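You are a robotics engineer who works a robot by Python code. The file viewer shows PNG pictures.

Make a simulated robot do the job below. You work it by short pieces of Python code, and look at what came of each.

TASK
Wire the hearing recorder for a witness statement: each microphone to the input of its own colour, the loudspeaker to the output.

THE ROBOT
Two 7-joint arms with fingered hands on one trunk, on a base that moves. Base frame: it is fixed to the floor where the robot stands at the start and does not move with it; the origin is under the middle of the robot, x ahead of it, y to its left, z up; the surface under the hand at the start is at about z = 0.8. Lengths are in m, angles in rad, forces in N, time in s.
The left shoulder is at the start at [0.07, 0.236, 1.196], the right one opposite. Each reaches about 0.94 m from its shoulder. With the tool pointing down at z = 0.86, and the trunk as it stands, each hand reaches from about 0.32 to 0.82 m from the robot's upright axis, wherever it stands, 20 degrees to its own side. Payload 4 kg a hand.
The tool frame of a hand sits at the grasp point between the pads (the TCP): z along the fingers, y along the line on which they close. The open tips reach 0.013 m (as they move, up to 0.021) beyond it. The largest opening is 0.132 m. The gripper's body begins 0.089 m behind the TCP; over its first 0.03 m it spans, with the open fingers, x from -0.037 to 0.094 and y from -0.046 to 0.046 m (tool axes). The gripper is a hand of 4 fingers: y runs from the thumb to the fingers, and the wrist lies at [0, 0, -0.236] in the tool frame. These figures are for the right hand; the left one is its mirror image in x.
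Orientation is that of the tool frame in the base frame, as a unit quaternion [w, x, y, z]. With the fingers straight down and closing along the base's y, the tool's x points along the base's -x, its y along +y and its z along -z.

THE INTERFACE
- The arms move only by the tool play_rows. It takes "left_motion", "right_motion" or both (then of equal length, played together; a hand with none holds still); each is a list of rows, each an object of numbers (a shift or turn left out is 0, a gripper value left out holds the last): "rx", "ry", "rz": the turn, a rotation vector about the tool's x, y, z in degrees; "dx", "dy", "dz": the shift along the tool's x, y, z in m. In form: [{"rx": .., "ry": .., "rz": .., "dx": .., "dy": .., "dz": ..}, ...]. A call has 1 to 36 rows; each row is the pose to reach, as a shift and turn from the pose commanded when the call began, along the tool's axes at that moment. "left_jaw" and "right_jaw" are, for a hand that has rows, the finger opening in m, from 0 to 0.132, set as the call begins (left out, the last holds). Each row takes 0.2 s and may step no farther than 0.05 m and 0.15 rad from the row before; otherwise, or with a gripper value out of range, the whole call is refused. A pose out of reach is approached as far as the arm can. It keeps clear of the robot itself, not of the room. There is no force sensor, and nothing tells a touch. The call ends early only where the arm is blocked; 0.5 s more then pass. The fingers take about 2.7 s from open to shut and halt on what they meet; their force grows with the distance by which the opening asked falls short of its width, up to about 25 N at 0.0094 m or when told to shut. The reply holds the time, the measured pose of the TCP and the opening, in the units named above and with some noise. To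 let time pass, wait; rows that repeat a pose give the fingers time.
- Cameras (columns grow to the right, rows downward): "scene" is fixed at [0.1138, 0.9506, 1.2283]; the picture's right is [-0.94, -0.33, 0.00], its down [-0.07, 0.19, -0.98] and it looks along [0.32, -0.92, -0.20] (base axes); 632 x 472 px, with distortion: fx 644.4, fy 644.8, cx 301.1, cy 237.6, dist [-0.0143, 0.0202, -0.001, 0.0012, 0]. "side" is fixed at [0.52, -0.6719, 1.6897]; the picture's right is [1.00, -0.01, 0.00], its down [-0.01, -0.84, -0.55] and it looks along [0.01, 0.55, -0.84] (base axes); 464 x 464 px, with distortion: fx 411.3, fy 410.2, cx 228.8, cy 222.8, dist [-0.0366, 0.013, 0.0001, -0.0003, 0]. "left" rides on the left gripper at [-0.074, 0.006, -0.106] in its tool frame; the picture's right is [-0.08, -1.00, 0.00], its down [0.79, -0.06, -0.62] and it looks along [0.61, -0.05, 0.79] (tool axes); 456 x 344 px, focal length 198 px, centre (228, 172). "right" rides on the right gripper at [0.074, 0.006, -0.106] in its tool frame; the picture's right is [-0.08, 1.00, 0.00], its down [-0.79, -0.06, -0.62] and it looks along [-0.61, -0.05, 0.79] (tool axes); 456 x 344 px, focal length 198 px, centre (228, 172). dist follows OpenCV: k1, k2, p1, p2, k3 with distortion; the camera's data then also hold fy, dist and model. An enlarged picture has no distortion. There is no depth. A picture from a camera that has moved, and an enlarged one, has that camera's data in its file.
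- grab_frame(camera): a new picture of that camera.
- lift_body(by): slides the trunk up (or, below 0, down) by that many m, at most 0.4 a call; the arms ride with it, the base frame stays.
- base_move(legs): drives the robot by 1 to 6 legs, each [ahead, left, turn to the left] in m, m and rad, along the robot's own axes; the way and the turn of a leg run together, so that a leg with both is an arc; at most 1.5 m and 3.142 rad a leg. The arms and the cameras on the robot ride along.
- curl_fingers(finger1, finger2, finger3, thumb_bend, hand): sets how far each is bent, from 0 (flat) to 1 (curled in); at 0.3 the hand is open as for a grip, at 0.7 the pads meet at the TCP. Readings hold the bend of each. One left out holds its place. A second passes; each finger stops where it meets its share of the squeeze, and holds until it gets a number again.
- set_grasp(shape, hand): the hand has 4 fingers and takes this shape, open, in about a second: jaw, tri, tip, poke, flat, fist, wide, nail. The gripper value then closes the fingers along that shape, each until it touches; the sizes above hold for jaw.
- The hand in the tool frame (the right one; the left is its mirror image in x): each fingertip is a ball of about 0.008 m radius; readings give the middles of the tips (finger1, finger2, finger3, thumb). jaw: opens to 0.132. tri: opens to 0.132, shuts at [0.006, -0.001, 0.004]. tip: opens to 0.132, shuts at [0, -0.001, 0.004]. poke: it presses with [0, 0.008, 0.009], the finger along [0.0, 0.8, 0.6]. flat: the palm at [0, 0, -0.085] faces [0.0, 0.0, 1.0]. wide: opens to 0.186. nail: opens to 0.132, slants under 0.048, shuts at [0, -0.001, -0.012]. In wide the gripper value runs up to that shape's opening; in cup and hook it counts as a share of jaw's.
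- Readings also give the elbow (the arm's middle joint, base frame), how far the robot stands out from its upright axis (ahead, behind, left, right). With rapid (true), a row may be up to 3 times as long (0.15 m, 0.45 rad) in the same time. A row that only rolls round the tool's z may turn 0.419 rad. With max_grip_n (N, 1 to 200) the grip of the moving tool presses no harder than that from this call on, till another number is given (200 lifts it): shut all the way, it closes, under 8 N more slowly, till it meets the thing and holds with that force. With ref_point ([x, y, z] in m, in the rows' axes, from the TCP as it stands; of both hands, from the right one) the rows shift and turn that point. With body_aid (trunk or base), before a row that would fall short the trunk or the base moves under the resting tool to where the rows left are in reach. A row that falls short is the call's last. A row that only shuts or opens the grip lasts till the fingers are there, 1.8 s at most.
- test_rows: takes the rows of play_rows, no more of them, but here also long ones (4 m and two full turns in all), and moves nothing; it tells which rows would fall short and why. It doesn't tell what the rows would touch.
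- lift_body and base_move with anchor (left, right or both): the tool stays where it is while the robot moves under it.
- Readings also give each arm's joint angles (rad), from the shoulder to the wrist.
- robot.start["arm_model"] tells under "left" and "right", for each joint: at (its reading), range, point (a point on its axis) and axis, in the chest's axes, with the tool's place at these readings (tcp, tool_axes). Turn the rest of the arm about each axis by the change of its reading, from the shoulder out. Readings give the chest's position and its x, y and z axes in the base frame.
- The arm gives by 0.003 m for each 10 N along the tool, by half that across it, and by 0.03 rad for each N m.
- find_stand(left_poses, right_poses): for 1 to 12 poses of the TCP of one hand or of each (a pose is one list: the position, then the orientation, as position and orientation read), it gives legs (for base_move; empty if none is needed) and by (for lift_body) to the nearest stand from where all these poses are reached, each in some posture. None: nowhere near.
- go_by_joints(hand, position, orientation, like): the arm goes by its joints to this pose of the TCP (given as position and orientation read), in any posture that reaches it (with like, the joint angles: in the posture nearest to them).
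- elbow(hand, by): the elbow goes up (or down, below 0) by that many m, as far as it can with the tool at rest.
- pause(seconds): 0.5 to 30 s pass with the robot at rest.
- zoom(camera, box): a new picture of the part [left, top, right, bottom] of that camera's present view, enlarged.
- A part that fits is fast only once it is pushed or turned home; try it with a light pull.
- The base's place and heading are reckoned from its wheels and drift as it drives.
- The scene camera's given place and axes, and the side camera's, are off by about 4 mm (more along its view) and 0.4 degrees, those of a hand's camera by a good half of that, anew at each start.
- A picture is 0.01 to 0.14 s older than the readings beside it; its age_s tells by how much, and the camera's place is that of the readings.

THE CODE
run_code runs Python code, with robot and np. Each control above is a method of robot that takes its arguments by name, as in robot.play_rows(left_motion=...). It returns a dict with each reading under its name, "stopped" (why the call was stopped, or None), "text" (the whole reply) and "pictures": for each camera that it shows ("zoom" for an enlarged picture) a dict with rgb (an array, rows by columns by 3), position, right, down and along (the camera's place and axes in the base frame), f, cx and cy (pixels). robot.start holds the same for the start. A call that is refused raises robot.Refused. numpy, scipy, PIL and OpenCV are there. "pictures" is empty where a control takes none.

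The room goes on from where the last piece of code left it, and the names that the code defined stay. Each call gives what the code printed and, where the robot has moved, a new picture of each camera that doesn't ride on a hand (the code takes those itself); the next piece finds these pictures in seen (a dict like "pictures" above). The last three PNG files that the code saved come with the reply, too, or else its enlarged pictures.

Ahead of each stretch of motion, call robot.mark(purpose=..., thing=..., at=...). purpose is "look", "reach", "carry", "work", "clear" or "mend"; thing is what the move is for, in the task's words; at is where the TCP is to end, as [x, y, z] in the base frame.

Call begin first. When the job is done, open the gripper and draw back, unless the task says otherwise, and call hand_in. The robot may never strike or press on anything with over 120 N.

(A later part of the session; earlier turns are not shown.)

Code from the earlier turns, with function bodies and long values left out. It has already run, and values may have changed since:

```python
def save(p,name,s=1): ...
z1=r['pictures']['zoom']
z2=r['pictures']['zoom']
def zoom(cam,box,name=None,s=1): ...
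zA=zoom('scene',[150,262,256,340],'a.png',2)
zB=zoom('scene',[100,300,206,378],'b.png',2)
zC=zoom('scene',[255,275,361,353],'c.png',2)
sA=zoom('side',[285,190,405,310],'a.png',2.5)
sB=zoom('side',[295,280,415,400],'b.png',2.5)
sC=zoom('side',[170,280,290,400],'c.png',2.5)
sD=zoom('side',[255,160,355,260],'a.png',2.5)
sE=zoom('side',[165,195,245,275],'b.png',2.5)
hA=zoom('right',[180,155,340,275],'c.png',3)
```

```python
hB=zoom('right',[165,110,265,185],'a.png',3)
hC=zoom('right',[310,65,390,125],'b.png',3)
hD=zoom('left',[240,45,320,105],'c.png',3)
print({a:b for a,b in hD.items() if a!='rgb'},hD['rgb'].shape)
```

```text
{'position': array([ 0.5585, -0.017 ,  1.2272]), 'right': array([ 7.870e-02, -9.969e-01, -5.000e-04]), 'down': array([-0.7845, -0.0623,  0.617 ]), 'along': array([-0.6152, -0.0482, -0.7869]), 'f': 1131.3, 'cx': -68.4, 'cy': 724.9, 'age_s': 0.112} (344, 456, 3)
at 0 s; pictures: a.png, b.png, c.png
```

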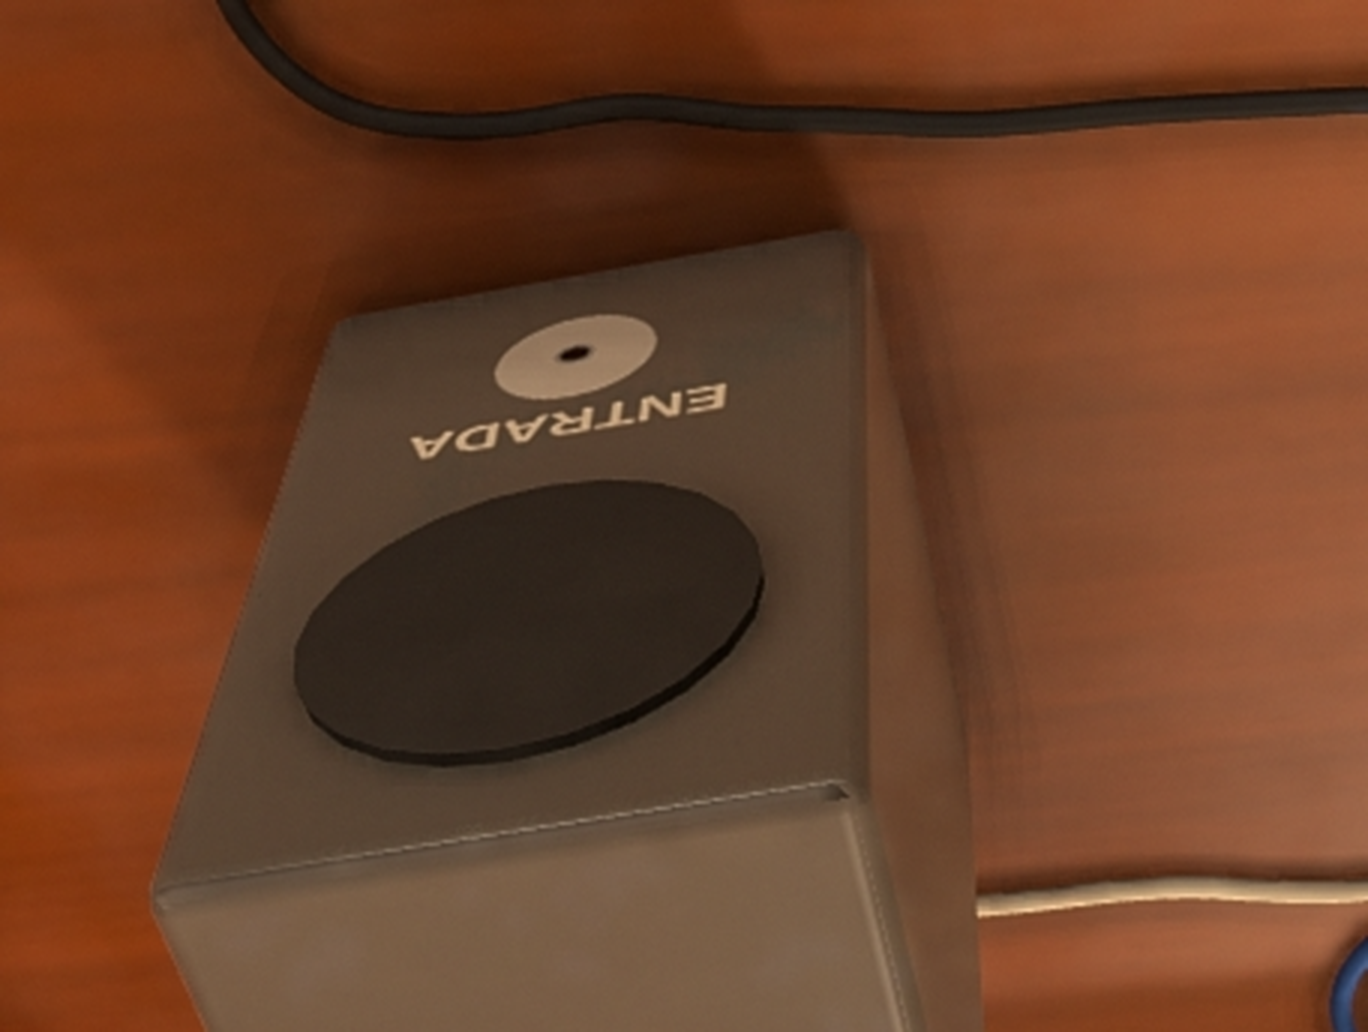

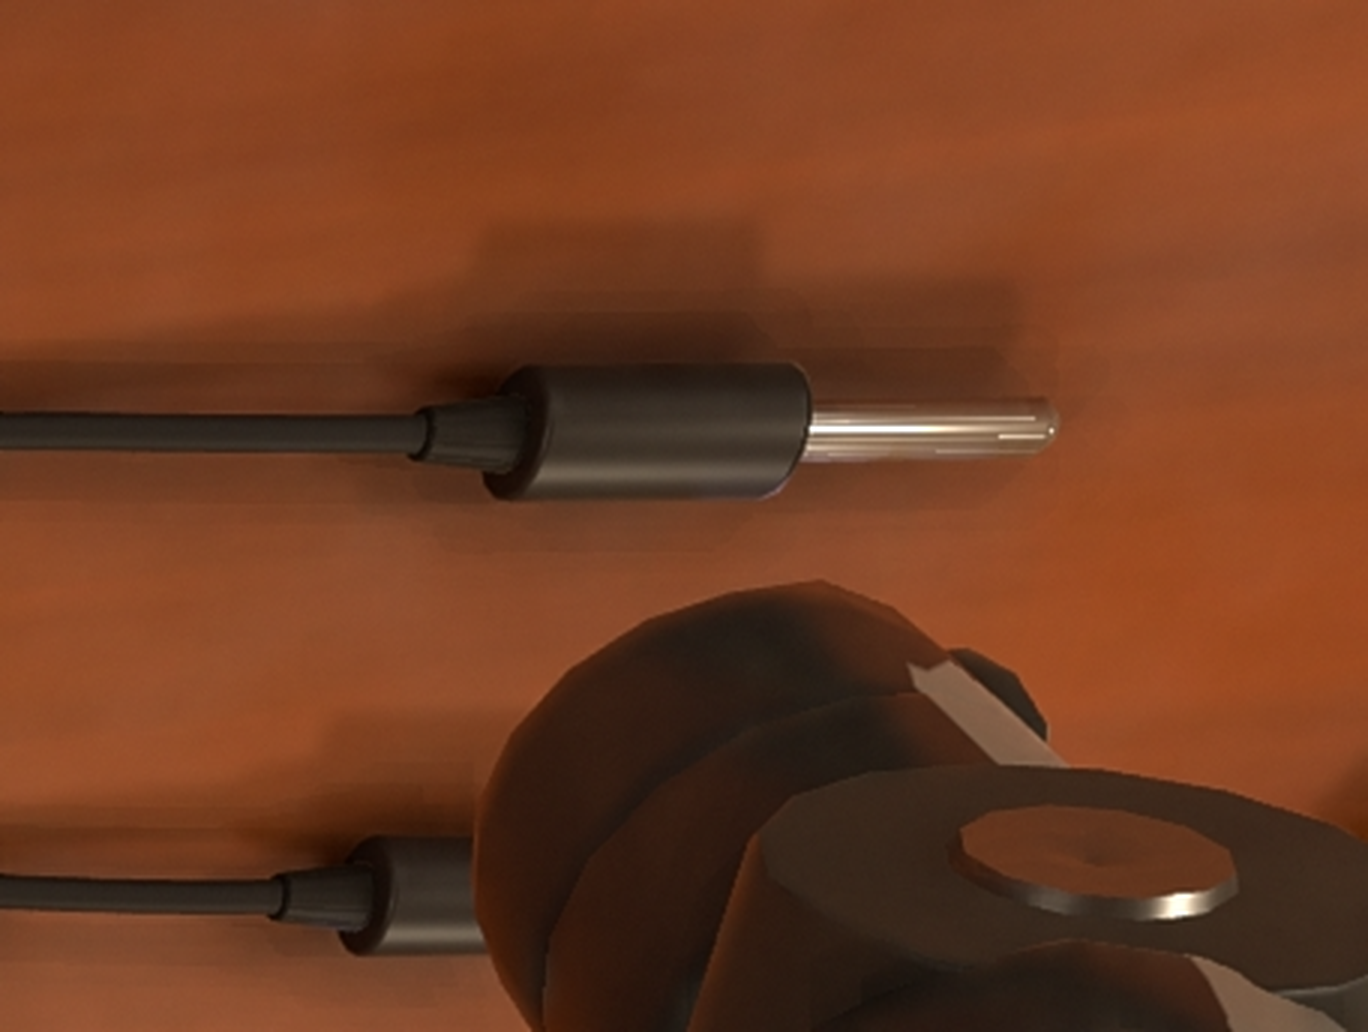

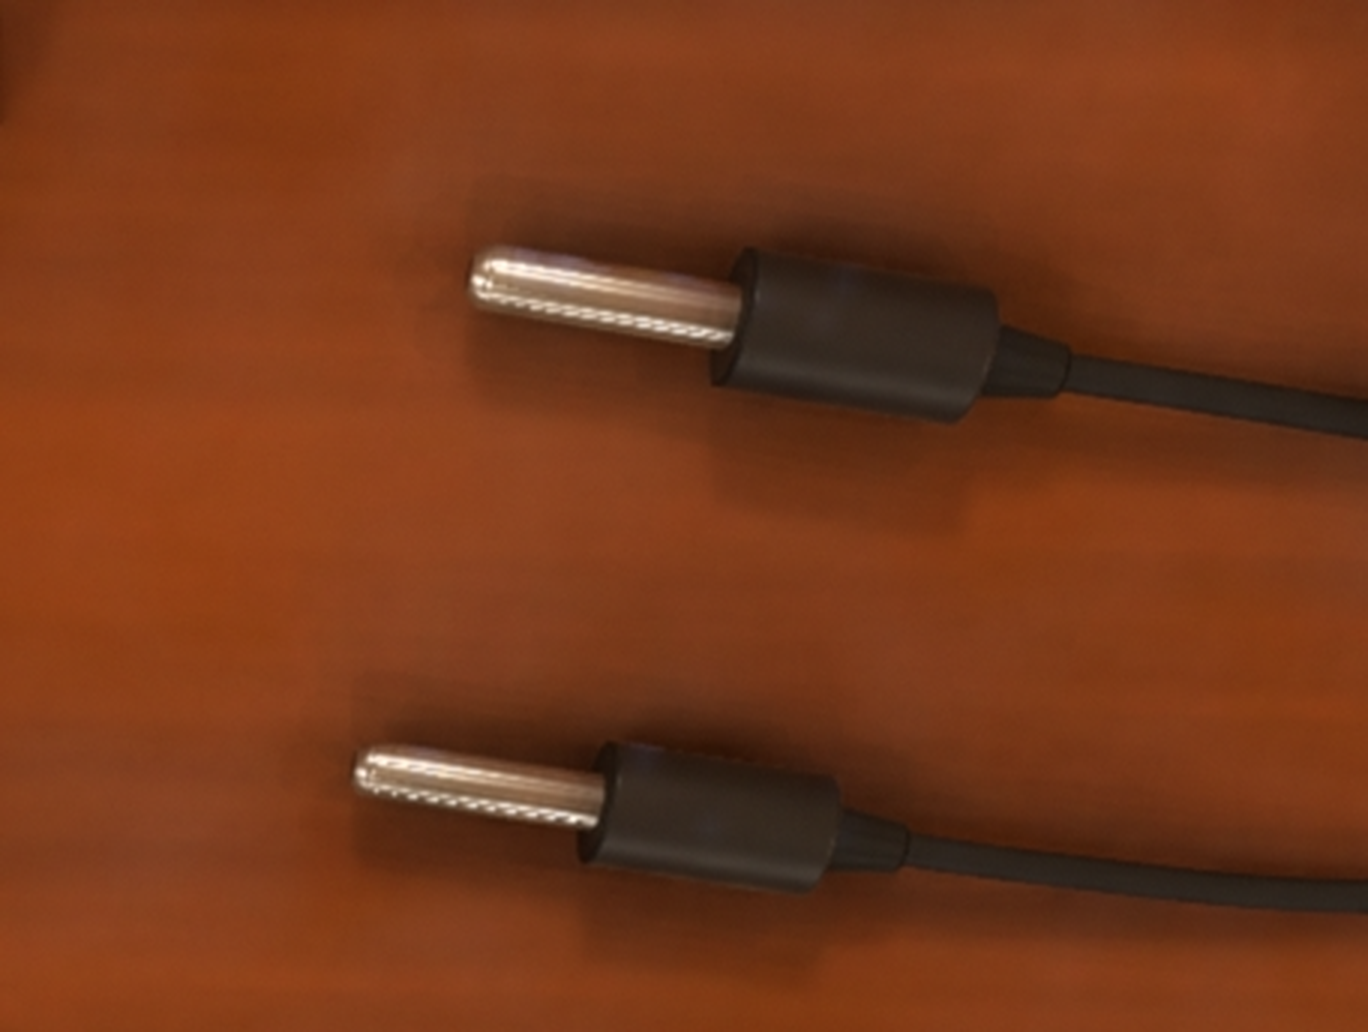

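```python
from scipy.spatial.transform import Rotation as Rot
from scipy.optimize import least_squares
np.set_printoptions(precision=4,suppress=True,linewidth=160)
OBS=[]  # (cam, pic, name, u, v, sigma_px)
def add(cam,p,s,d,sig=1.5):
    q={k:v for k,v in p.items() if k!='rgb'}
    for n,(u,v) in d.items(): OBS.append((cam,q,n,u/s,v/s,sig))
add('scene',zA,2,dict(rG=(557,451),rS=(711.5,352),rR=(851.5,261),mR=(161.5,583),mG=(1101,142),reel1=(188,121),reel2=(364,33),wFt=(773,689),wNt=(1057,714)))
add('scene',zB,2,dict(mR=(758,130),bFt=(123,592),bNt=(360,670),bFb=(484,457),bNb=(719,530)))
add('scene',zC,2,dict(kFt=(424,785),kNt=(741,833),sp=(961,110)))
add('side',sA,2.5,dict(rG=(307,549),rS=(352,778),rR=(402,1025),mR=(364,258),reel1=(720,545),reel2=(789,807),wFt=(51,487)),1)
add('side',sB,2.5,dict(mG=(329,569),rR=(303,160)),1)
add('side',sD,2.5,dict(bNt=(525,128),bFt=(739,172),bNb=(478,341),bFb=(698,389),wNt=(176,952),wFt=(408,933),mR=(786,655),rG=(717,1006)),1)
add('side',sE,2.5,dict(kNt=(460,359),kFt=(753,374),kNb=(422,688),kFb=(724,703)),1)
add('right',hA,3,dict(rR=(609,502),rS=(812,486),rG=(1019,469),mG=(304,503),reel1=(940,759),reel2=(727,774),wNt=(1150,141),wFt=(1134,270)),0.7)
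add('right',hB,3,dict(sp=(574,353)),0.7)
add('right',hC,3,dict(kNt=(1056,427),kNb=(421,433),kFb=(279,895)),1)
add('left',hD,3,dict(kFt=(471,277),kNt=(355,770),kFb=(1066,370),kNb=(907,847)),1)
CAMS=['scene','side','right','left']
COR={c:np.zeros(6) for c in CAMS}
def camRT(cam,p,cor=None):
    c=(cor or COR)[cam]
    R=np.array([p['right'],p['down'],p['along']]).T
    U,_,Vt=np.linalg.svd(R); R=U@Vt
    return R@Rot.from_rotvec(c[3:]).as_matrix(), np.array(p['position'])+R@c[:3]
def proj(cam,p,X,cor=None):
    R,t=camRT(cam,p,cor); x=(np.asarray(X)-t)@R
    return np.stack([p['cx']+p['f']*x[...,0]/x[...,2],p['cy']+p['f']*x[...,1]/x[...,2]],-1)
def ray(cam,p,u,v,s=1,cor=None):
    R,t=camRT(cam,p,cor); d=R@np.array([(u/s-p['cx'])/p['f'],(v/s-p['cy'])/p['f'],1]); return t,d/np.linalg.norm(d)
def tri(rays):
    A=np.zeros((3,3));b=np.zeros(3)
    for t,d in rays:
        M=np.eye(3)-np.outer(d,d);A+=M;b+=M@t
    X=np.linalg.solve(A,b)
    return X,[float(np.linalg.norm(np.cross(X-t,d))) for t,d in rays]
def onz(cam,p,u,v,s,z):
    t,d=ray(cam,p,u,v,s); return t+d*(z-t[2])/d[2]
def BA(extra=None,verbose=True):
    global COR,PT
    names=sorted({o[2] for o in OBS})
    X0=[tri([ray(o[0],o[1],o[3],o[4]) for o in OBS if o[2]==n])[0] for n in names]
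    sg={'scene':[.003,.003,.005]+[.005]*3,'side':[.003,.003,.005]+[.005]*3,'right':[.0018,.0018,.003]+[.003]*3,'left':[.0018,.0018,.003]+[.003]*3}
    def un(x):
        return {c:x[6*i:6*i+6] for i,c in enumerate(CAMS)},{n:x[24+3*i:27+3*i] for i,n in enumerate(names)}
    def f(x):
        cor,P=un(x); r=[]
        for cam,p,n,u,v,s in OBS: r+=list((proj(cam,p,P[n],cor)-[u,v])/s)
        for c in CAMS: r+=list(cor[c]/sg[c])
        if extra: r+=list(extra(P))
        return np.array(r)
    s=least_squares(f,np.concatenate([np.concatenate([COR[c] for c in CAMS])]+X0),x_scale=0.001)
    COR,PT=un(s.x)
    if verbose:
        print('cost',s.cost)
        for c in CAMS: print(c,COR[c])
        for n in names: print(n,PT[n],[ (o[0],np.round(proj(o[0],o[1],PT[n])-[o[3],o[4]],1).tolist()) for o in OBS if o[2]==n])
def ex(P):
    r=[(P['rG'][2]-P['rR'][2])/.0002,(P['rS'][2]-P['rR'][2])/.0002,(P['mG'][2]-P['mR'][2])/.0002,(P['reel1'][2]-P['reel2'][2])/.0002]
    r+=[(P[k][2]-P['kNt'][2])/.0005 for k in ('kFt','bNt','bFt')]
    return r
BA(ex)
```

```text
cost 8.59374863485526
scene [-0.0008 -0.0003  0.0007 -0.0027  0.0034 -0.0034]
side [ 0.0023 -0.0002 -0.0006 -0.0049 -0.0015 -0.004 ]
right [-0.     -0.0003 -0.0015 -0.0009  0.0014 -0.0007]
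left [-0.      0.0002  0.0018 -0.0006 -0.0014  0.0016]
bFb [ 0.7607 -0.0111  0.8082] [('scene', [-1.0, -0.5]), ('side', [-0.8, 0.5])]
bFt [0.7793 0.0545 0.8077] [('scene', [0.2, 0.4]), ('side', [0.2, -0.0])]
bNb [0.7106 0.0032 0.8081] [('scene', [-1.6, -0.8]), ('side', [-1.3, 0.8])]
bNt [0.7293 0.0685 0.8077] [('scene', [0.1, 0.4]), ('side', [0.1, 0.1])]
kFb [ 0.4933 -0.1628  0.8069] [('side', [0.2, 0.2]), ('right', [-0.0, 0.3]), ('left', [-0.2, 0.3])]
kFt [ 0.4975 -0.0954  0.8073] [('scene', [0.3, -0.2]), ('side', [-0.6, -0.5]), ('left', [0.3, -0.4])]
kNb [ 0.4414 -0.1595  0.807 ] [('side', [0.2, 0.2]), ('right', [-0.2, 0.4]), ('left', [-0.5, 0.6])]
kNt [ 0.4456 -0.092   0.8075] [('scene', [-0.2, -0.2]), ('side', [-0.0, -0.5]), ('right', [-0.0, -0.5]), ('left', [0.4, -0.4])]
mG [ 0.7371 -0.4134  0.8326] [('scene', [-0.4, -0.1]), ('side', [-0.0, 0.0]), ('right', [-0.1, -0.2])]
mR [ 0.765  -0.1014  0.8326] [('scene', [0.3, 0.1]), ('scene', [0.6, 0.1]), ('side', [0.4, -0.6]), ('side', [0.2, 0.1])]
rG [ 0.7389 -0.1889  0.8325] [('scene', [0.5, 0.3]), ('side', [0.2, -0.5]), ('side', [0.1, 0.3]), ('right', [0.0, 0.1])]
rR [ 0.7448 -0.3166  0.8325] [('scene', [0.3, 0.1]), ('side', [-0.1, 0.4]), ('side', [0.1, -0.5]), ('right', [0.0, 0.2])]
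rS [ 0.7417 -0.2527  0.8326] [('scene', [0.2, 0.2]), ('side', [0.2, 0.1]), ('right', [0.1, -0.0])]
reel1 [ 0.8255 -0.2144  0.8778] [('scene', [0.3, 0.3]), ('side', [0.1, -0.0]), ('right', [0.0, 0.1])]
reel2 [ 0.8287 -0.2829  0.8778] [('scene', [0.1, 0.1]), ('side', [0.0, -0.1]), ('right', [-0.1, 0.0])]
sp [ 0.5021 -0.4031  0.8324] [('scene', [-0.5, -0.3]), ('right', [-0.0, -0.1])]
wFt [ 0.681  -0.1555  0.8066] [('scene', [0.5, 0.2]), ('side', [0.2, -0.1]), ('side', [0.2, -0.0]), ('right', [0.1, 0.0])]
wNt [ 0.6307 -0.16    0.8067] [('scene', [0.4, -0.1]), ('side', [0.5, 0.2]), ('right', [0.3, -0.2])]
at 0 s; pictures: none, as the robot has not moved
```

```python
def ang(a,b): d=b-a; return np.degrees(np.arctan2(d[1],d[0]))
print('rec normal', ang(PT['rR'],PT['rG'])-90, ang(PT['reel2'],PT['reel1'])-90)
# green mic: top corners in sB; height?
for nm,a,b in [('gm top front-left',('scene',zA,964,68,2),('side',sB,394,396,2.5)),('gm top front-right',('scene',zA,1218,4,2),('side',sB,319,695,2.5)),
               ('rm top front-left',('scene',zB,633,76,2),('side',sA,364,100,2.5)),('rm top back-left',('scene',zB,50,18,2),('side',sA,764,82,2.5)),
               ('rec top fl',('scene',zA,457,257,2),('side',sA,323,339,2.5)),
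               ('sp top fl',('right',hB,858,793,3),('side',sC,440,162,2.5)),('sp top fr',('right',hB,153,893,3),('side',sC,482,560,2.5)),
               ('sp top bl',('right',hA,494,468,3),('side',sC,914,107,2.5)),('sp top br',('right',hA,117,515,3),('side',sC,985,499,2.5)),
               ('red head top',('scene',z1,128,73,1),('side',z2,344,20,1)),('green head top',('scene',z1,306,35,1),('side',z2,367,284,1))]:
    print(nm,tri([ray(*a),ray(*b)]))
H=0.849
g=[onz('side',sB,u,v,2.5,H) for u,v in [(394,394),(882,562),(828,886),(319,697)]]; print(np.array(g)); print(ang(g[0],g[1]),ang(g[3],g[2]),ang(g[3],g[0])-90,ang(g[2],g[1])-90)
g=[onz('side',sA,u,v,2.5,H) for u,v in [(364,97),(766,80),(832,306),(412,325)]]; print(np.array(g)); print(ang(g[0],g[1]),ang(g[3],g[2]),ang(g[3],g[0])-90,ang(g[2],g[1])-90)
g=[onz('side',sA,u,v,2.5,0.878) for u,v in [(322,337),(874,314),(1094,1062),(473,1097)]]; print(np.array(g)); print(ang(g[0],g[1]),ang(g[3],g[2]),ang(g[3],g[0])-90,ang(g[2],g[1])-90)
g=[onz('side',sC,u,v,2.5,0.93) for u,v in [(438,158),(915,103),(987,501),(481,562)]]; print(np.array(g)); print(ang(g[0],g[1]),ang(g[3],g[2]),ang(g[3],g[0])-90,ang(g[2],g[1])-90)
# plugs
for nm,pts in dict(kN=[(460,357),(444,492),(428,635),(422,688)],kF=[(753,372),(740,507),(729,651),(724,703)]).items():
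    q=np.array([onz('side',sE,u,v,2.5,0.8075) for u,v in pts]); print(nm,q,np.linalg.norm(np.diff(q,axis=0),axis=1),ang(q[3],q[0]))
print('dia',np.linalg.norm(onz('side',sE,397,565,2.5,.8075)-onz('side',sE,475,570,2.5,.8075)))
for nm,pts in dict(wN=[(1150,141),(1106,143),(1004,152),(968,154)],wF=[(1134,270),(1091,275),(993,285),(962,288)]).items():
    q=np.array([onz('right',hA,u,v,3,0.8067) for u,v in pts]); print(nm,q,np.linalg.norm(np.diff(q,axis=0),axis=1),ang(q[3],q[0]))
print('dia',np.linalg.norm(onz('side',sD,159,1060,2.5,.8067)-onz('side',sD,217,1055,2.5,.8067)))
for nm,pts in dict(black=[(57,170),(50,220),(40,270),(35,340),(33,378),(50,392),(72,385),(80,350),(83,270),(90,210),(94,170)],
                   white=[(197,202),(204,260),(206,310),(216,380),(226,422),(245,434),(268,424),(266,370),(255,300),(245,250),(236,200)],
                   blue=[(243,73),(233,110),(225,145),(208,200),(205,240),(222,256),(242,246),(253,195),(265,155),(268,120),(279,78)]).items():
    q=np.array([onz('side',z2,u,v,1,0.802) for u,v in pts]); print(nm,np.linalg.norm(np.diff(q,axis=0),axis=1).sum(),q[[0,4,5,6,-1],:2].round(3).tolist())
full=robot.start['pictures']['side']
zz=zoom('side',[0,0,464,464],'a.png',2.5)
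zs=zoom('scene',[0,0,632,472],'b.png',2)
```

```text
rec normal 2.666831906272762 2.6825226244638714
gm top front-left (array([ 0.7516, -0.3816,  0.8542]), [0.00011420002932564358, 0.00011420002932554474])
gm top front-right (array([ 0.7256, -0.4468,  0.8544]), [7.460018036225325e-05, 7.46001803621733e-05])
rm top front-left (array([ 0.7655, -0.0654,  0.8527]), [5.369868546909788e-05, 5.3698685469202646e-05])
rm top back-left (array([ 0.8721, -0.0602,  0.8526]), [1.3148842957248781e-05, 1.3148842957248053e-05])
rec top fl (array([ 0.7387, -0.1551,  0.8767]), [0.0002222543189437249, 0.0002222543189435901])
sp top fl (array([ 0.5   , -0.3617,  0.9456]), [0.0004045351326977363, 0.00040453513269765476])
sp top fr (array([ 0.5085, -0.4432,  0.9454]), [5.987863964124531e-05, 5.987863964125899e-05])
sp top bl (array([ 0.5964, -0.3507,  0.9452]), [0.00011053791603367871, 0.00011053791603359163])
sp top br (array([ 0.6051, -0.4328,  0.946 ]), [0.0005841110140369294, 0.0005841110140370179])
red head top (array([ 0.7842, -0.1023,  1.0444]), [0.0003664681990217948, 0.0003664681990220101])
green head top (array([ 0.7523, -0.417 ,  1.044 ]), [0.0016755616560403608, 0.0016755616560403428])
[[ 0.753  -0.3794  0.849 ]
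 [ 0.8535 -0.4178  0.849 ]
 [ 0.8274 -0.4854  0.849 ]
 [ 0.7269 -0.4458  0.849 ]]
-20.953331970580717 -21.54336106834612 -21.43220309024042 -21.103701077670053
[[ 0.7668 -0.0617  0.849 ]
 [ 0.8742 -0.0569  0.849 ]
 [ 0.8776 -0.1285  0.849 ]
 [ 0.7695 -0.1334  0.849 ]]
2.511731005908984 2.593714948636216 2.1430213855668114 2.7051584446308112
[[ 0.7384 -0.1553  0.878 ]
 [ 0.8752 -0.1496  0.878 ]
 [ 0.8837 -0.3451  0.878 ]
 [ 0.7463 -0.3521  0.878 ]]
2.350509328948483 2.8993105293154513 2.302525291642155 2.4921985634234716
[[ 0.4989 -0.3547  0.93  ]
 [ 0.5981 -0.3433  0.93  ]
 [ 0.6075 -0.4275  0.93  ]
 [ 0.5081 -0.4388  0.93  ]]
6.551295496114764 6.448529640436402 6.221220962535554 6.366855593600917
kN [[ 0.4456 -0.0918  0.8075]
 [ 0.4437 -0.12    0.8075]
 [ 0.442  -0.1491  0.8075]
 [ 0.4414 -0.1597  0.8075]] [0.0283 0.0291 0.0106] 86.43873492324292
kF [[ 0.4977 -0.0954  0.8075]
 [ 0.4956 -0.1236  0.8075]
 [ 0.494  -0.1528  0.8075]
 [ 0.4932 -0.1631  0.8075]] [0.0283 0.0292 0.0104] 86.20139445032987
dia 0.013641158199480787
wN [[ 0.631  -0.1602  0.8067]
 [ 0.6307 -0.1726  0.8067]
 [ 0.6318 -0.2011  0.8067]
 [ 0.6317 -0.2112  0.8067]] [0.0123 0.0285 0.0102] 90.84810408068867
wF [[ 0.6809 -0.1556  0.8067]
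 [ 0.6819 -0.1682  0.8067]
 [ 0.6838 -0.1973  0.8067]
 [ 0.6843 -0.2065  0.8067]] [0.0127 0.0291 0.0093] 93.87933809933952
dia 0.012449701254830917
black 0.620649475476723 [[0.444, -0.155], [0.426, -0.434], [0.447, -0.45], [0.472, -0.443], [0.495, -0.156]]
white 0.6177576394257647 [[0.632, -0.206], [0.646, -0.485], [0.667, -0.498], [0.693, -0.488], [0.684, -0.203]]
blue 0.6223195541848547 [[0.714, 0.009], [0.639, -0.261], [0.659, -0.284], [0.686, -0.27], [0.767, -0.001]]
at 0 s; pictures: a.png, b.png
```

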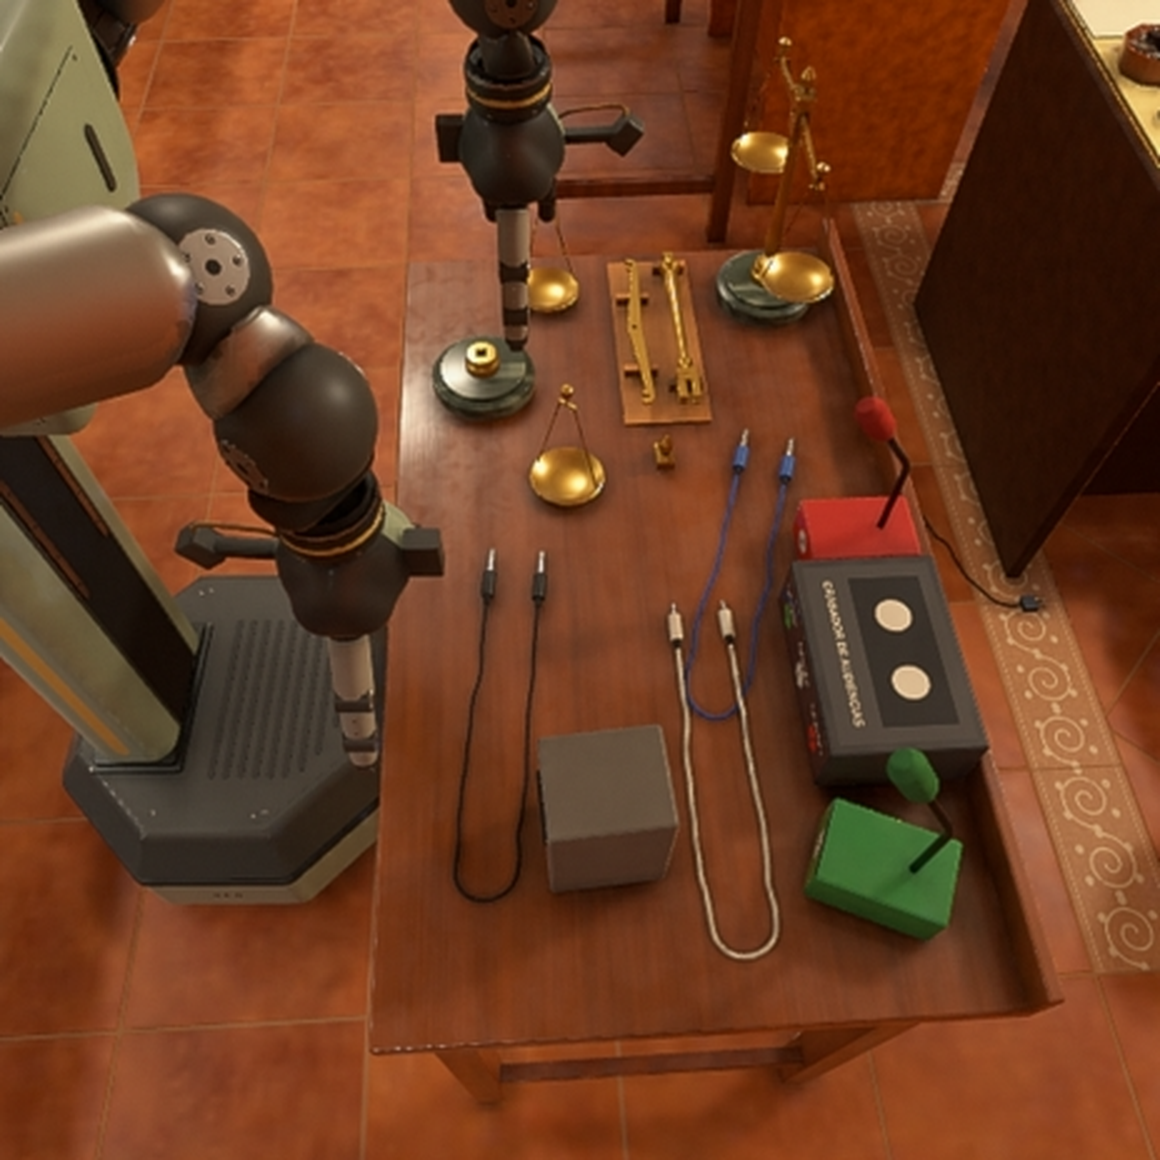

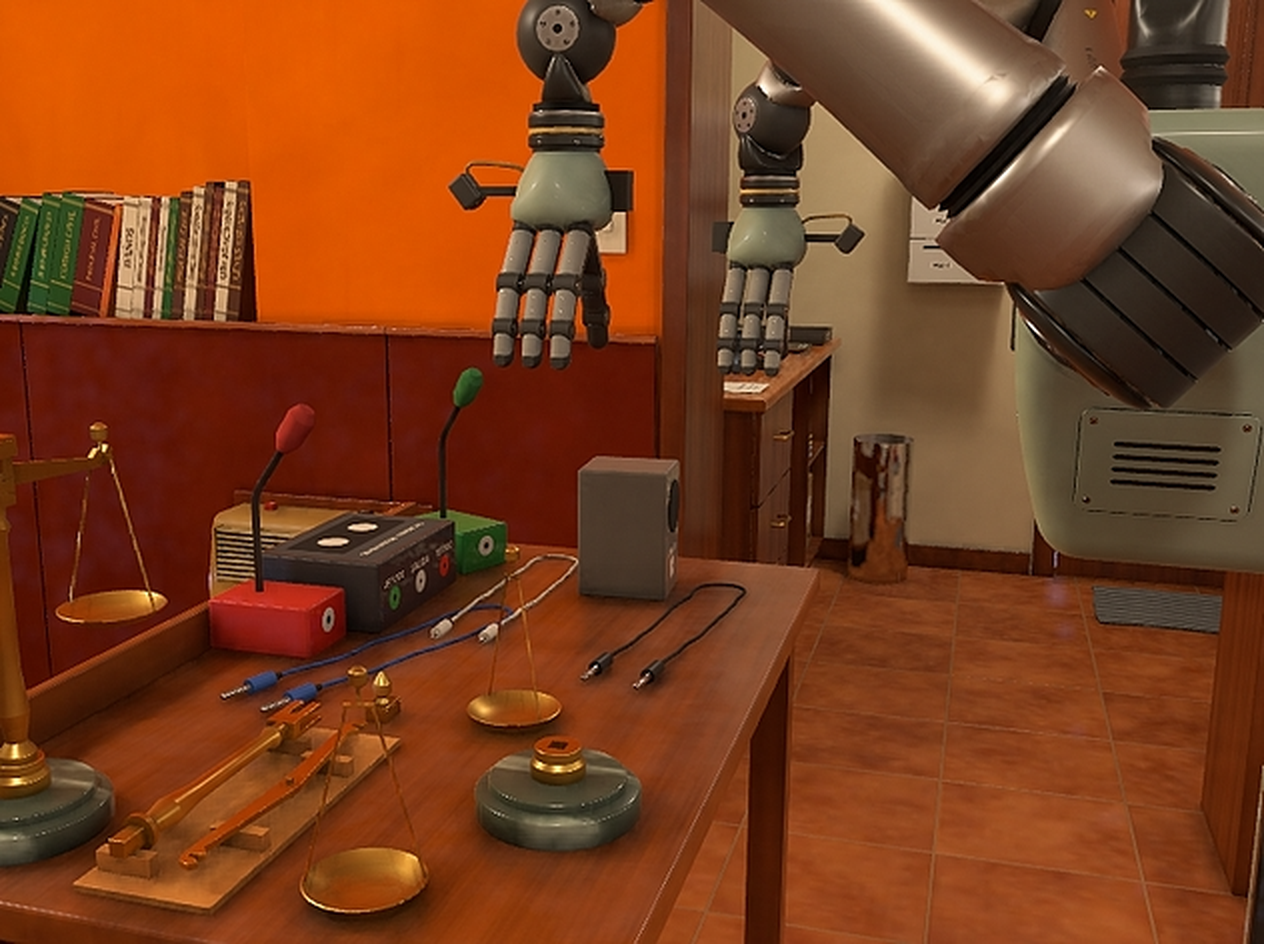

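```python
a=zoom('scene',[225,115,331,194],'a.png',2)
b=zoom('side',[105,240,185,320],'b.png',2)
c=zoom('scene',[200,0,420,165],'c.png',2)
print('finial',tri([ray('scene',zB,1073,438,2),ray('side',sD,147,160,2.5)]))
print('pan hook',tri([ray('scene',zA,1250,148,2),ray('side',zz,567,386,2.5)]), onz('side',zz,567,476,2.5,0.812))
for u,v in [(1055,197),(1042,347)]: print(onz('right',hA,u,v,3,0.802))
```

```text
finial (array([0.6331, 0.0312, 0.8419]), [0.0003142723073694193, 0.0003142723073696534])
pan hook (array([0.5248, 0.0016, 0.9542]), [0.00011736892208773945, 0.000117368922087383]) [ 0.5243 -0.0001  0.812 ]
[ 0.654  -0.1819  0.802 ]
[ 0.7167 -0.1763  0.802 ]
at 0 s; pictures: a.png, b.png, c.png
```

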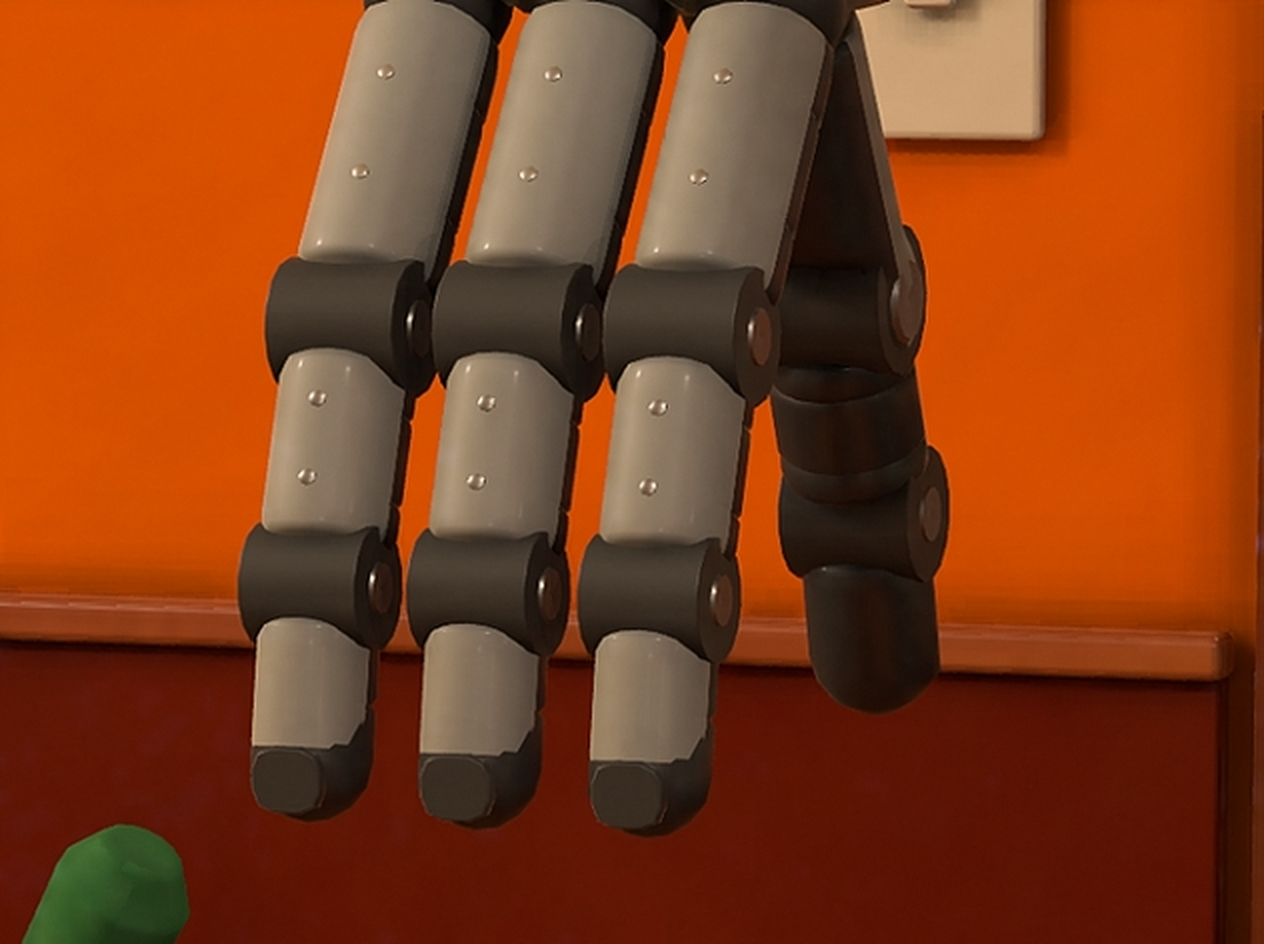

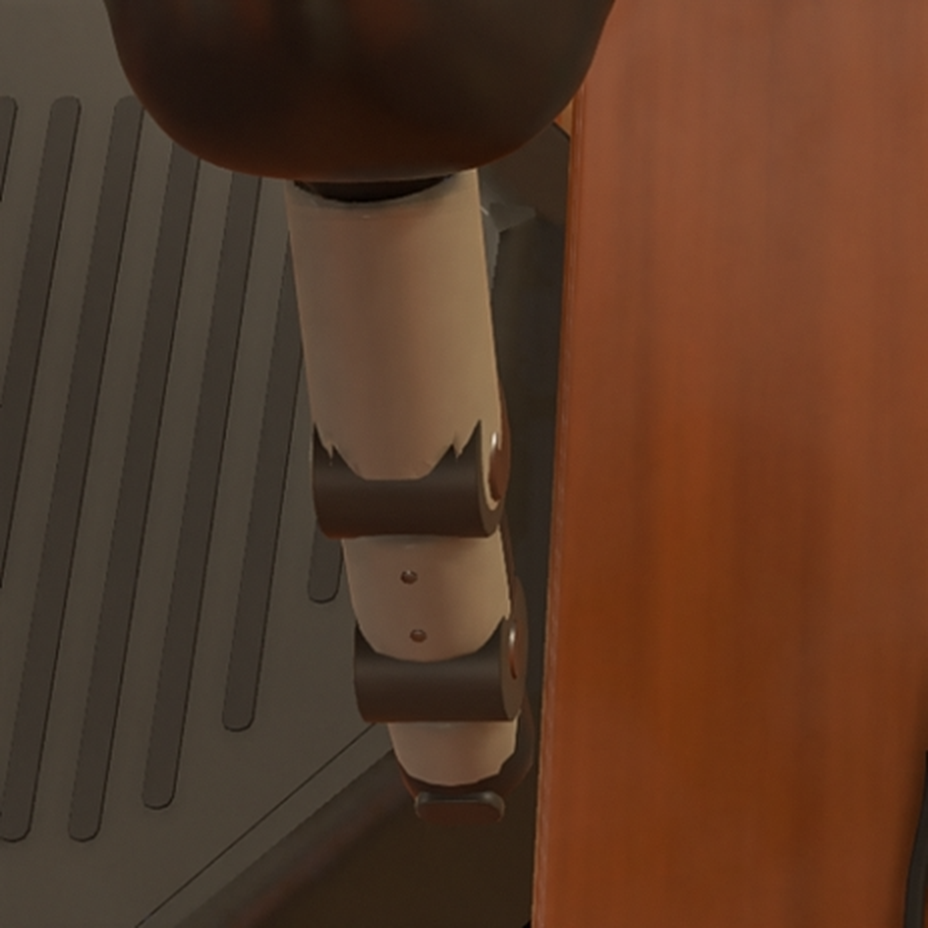

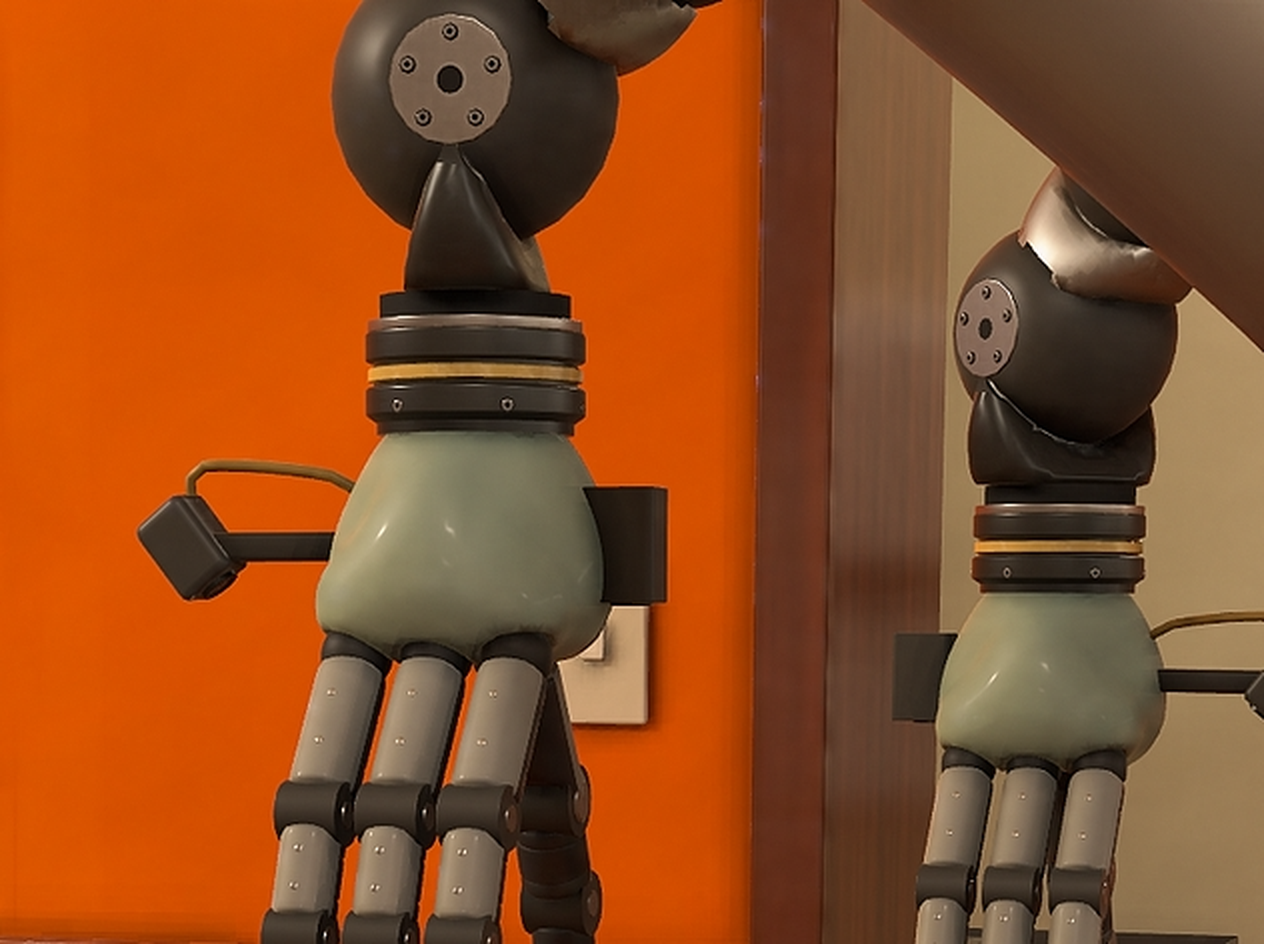

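```python
def q2R(q): return Rot.from_quat([q[1],q[2],q[3],q[0]]).as_matrix()
def R2q(R): x,y,z,w=Rot.from_matrix(R).as_quat(); return [w,x,y,z]
R0=np.diag([-1.,1,-1])
def Rz(d): return Rot.from_euler('z',d,degrees=True).as_matrix()
def Ry(d): return Rot.from_euler('y',d,degrees=True).as_matrix()
def Rx(d): return Rot.from_euler('x',d,degrees=True).as_matrix()
def ORI(yaw,tilt,roll=0): return Rz(yaw)@Rx(roll)@Ry(-tilt)@R0   # fingers lean towards the heading 'yaw'
print(ORI(0,30))
CMD={h:(np.array(robot.start[h+'_position'],float),q2R(robot.start[h+'_orientation'])) for h in ('left','right')}
def show(r,h='right'):
    global LAST; LAST=r
    p=np.array(r[h+'_position']);R=q2R(r[h+'_orientation'])
    print('t',r['time'],'stopped',r['stopped'],'pos',p,'err mm',np.round((p-CMD[h][0])*1e3,2),'rot err deg',np.round(Rot.from_matrix(R@CMD[h][1].T).as_rotvec(degrees=True),2),'w',r[h+'_width'])
    print(' bend',r[h+'_bend'],'tips',r[h+'_fingertips'],'\n q',r[h+'_joint angles'],'elbow',r[h+'_elbow'],'chest',r['chest position'])
robot.mark(purpose='reach',thing='plug of the white lead',at=[0.683,-0.187,0.812])
r=robot.set_grasp(shape='tip',hand='right'); show(r); print(r['text'])
a=zoom('scene',[320,80,480,200],'a.png',2)
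b=zoom('side',[60,170,220,330],'b.png',2)
```

```text
[[-0.866  0.     0.5  ]
 [ 0.     1.     0.   ]
 [-0.5    0.    -0.866]]
t 0.9 stopped None pos [ 0.3934 -0.354   1.0804] err mm [ 0.  -0.4  0. ] rot err deg [0.   0.11 0.  ] w 0.132
 bend [0.03, 0.3, 0.03, 0.27] tips [[0.0235, 0.1012, -0.0112], [0.0004, 0.0742, 0.0044], [-0.0237, 0.1017, -0.0112], [0.0007, -0.0759, 0.004]] 
 q [-0.113, 2.299, 0.377, 2.197, -1.239, 0.686, 0.934] elbow [0.1245, -0.4846, 1.432] chest [0.0025, -0.0016, 1.1952]
time: 0.9
left_position: [0.4841, -0.0223, 1.1213]
left_orientation: [0.0, 0.0, 1.0, 0.001]
left_width: 0.1317
left_shape: jaw
left_bend: [0.3, 0.3, 0.3, 0.3]
left_fingertips: [[-0.0231, 0.074, 0.0053], [-0.0001, 0.0743, 0.0057], [0.0234, 0.0745, 0.0049], [0.0, -0.0757, 0.0038]]
left_joint angles: [2.293, 0.089, -1.801, 1.522, -1.463, 0.724, -1.754]
left_elbow: [0.3371, 0.2346, 1.4228]
right_position: [0.3934, -0.354, 1.0804]
right_orientation: [-0.001, 0.0, 1.0, 0.001]
right_width: 0.132
right_shape: tip
right_bend: [0.03, 0.3, 0.03, 0.27]
right_fingertips: [[0.0235, 0.1012, -0.0112], [0.0004, 0.0742, 0.0044], [-0.0237, 0.1017, -0.0112], [0.0007, -0.0759, 0.004]]
right_joint angles: [-0.113, 2.299, 0.377, 2.197, -1.239, 0.686, 0.934]
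right_elbow: [0.1245, -0.4846, 1.432]
trunk travel left (down, up): [-0.675, 0.265]
robot x, y, heading: [-0.0019, -0.0002, -0.0]
stands out: [0.585, 0.288, 0.304, 0.574]
chest position: [0.0025, -0.0016, 1.1952]
chest axes: [[1.0, 0.0, -0.0029], [0.0, 1.0, 0.0015], [0.0029, -0.0015, 1.0]]
at 1 s; pictures: scene, side, a.png, b.png
```

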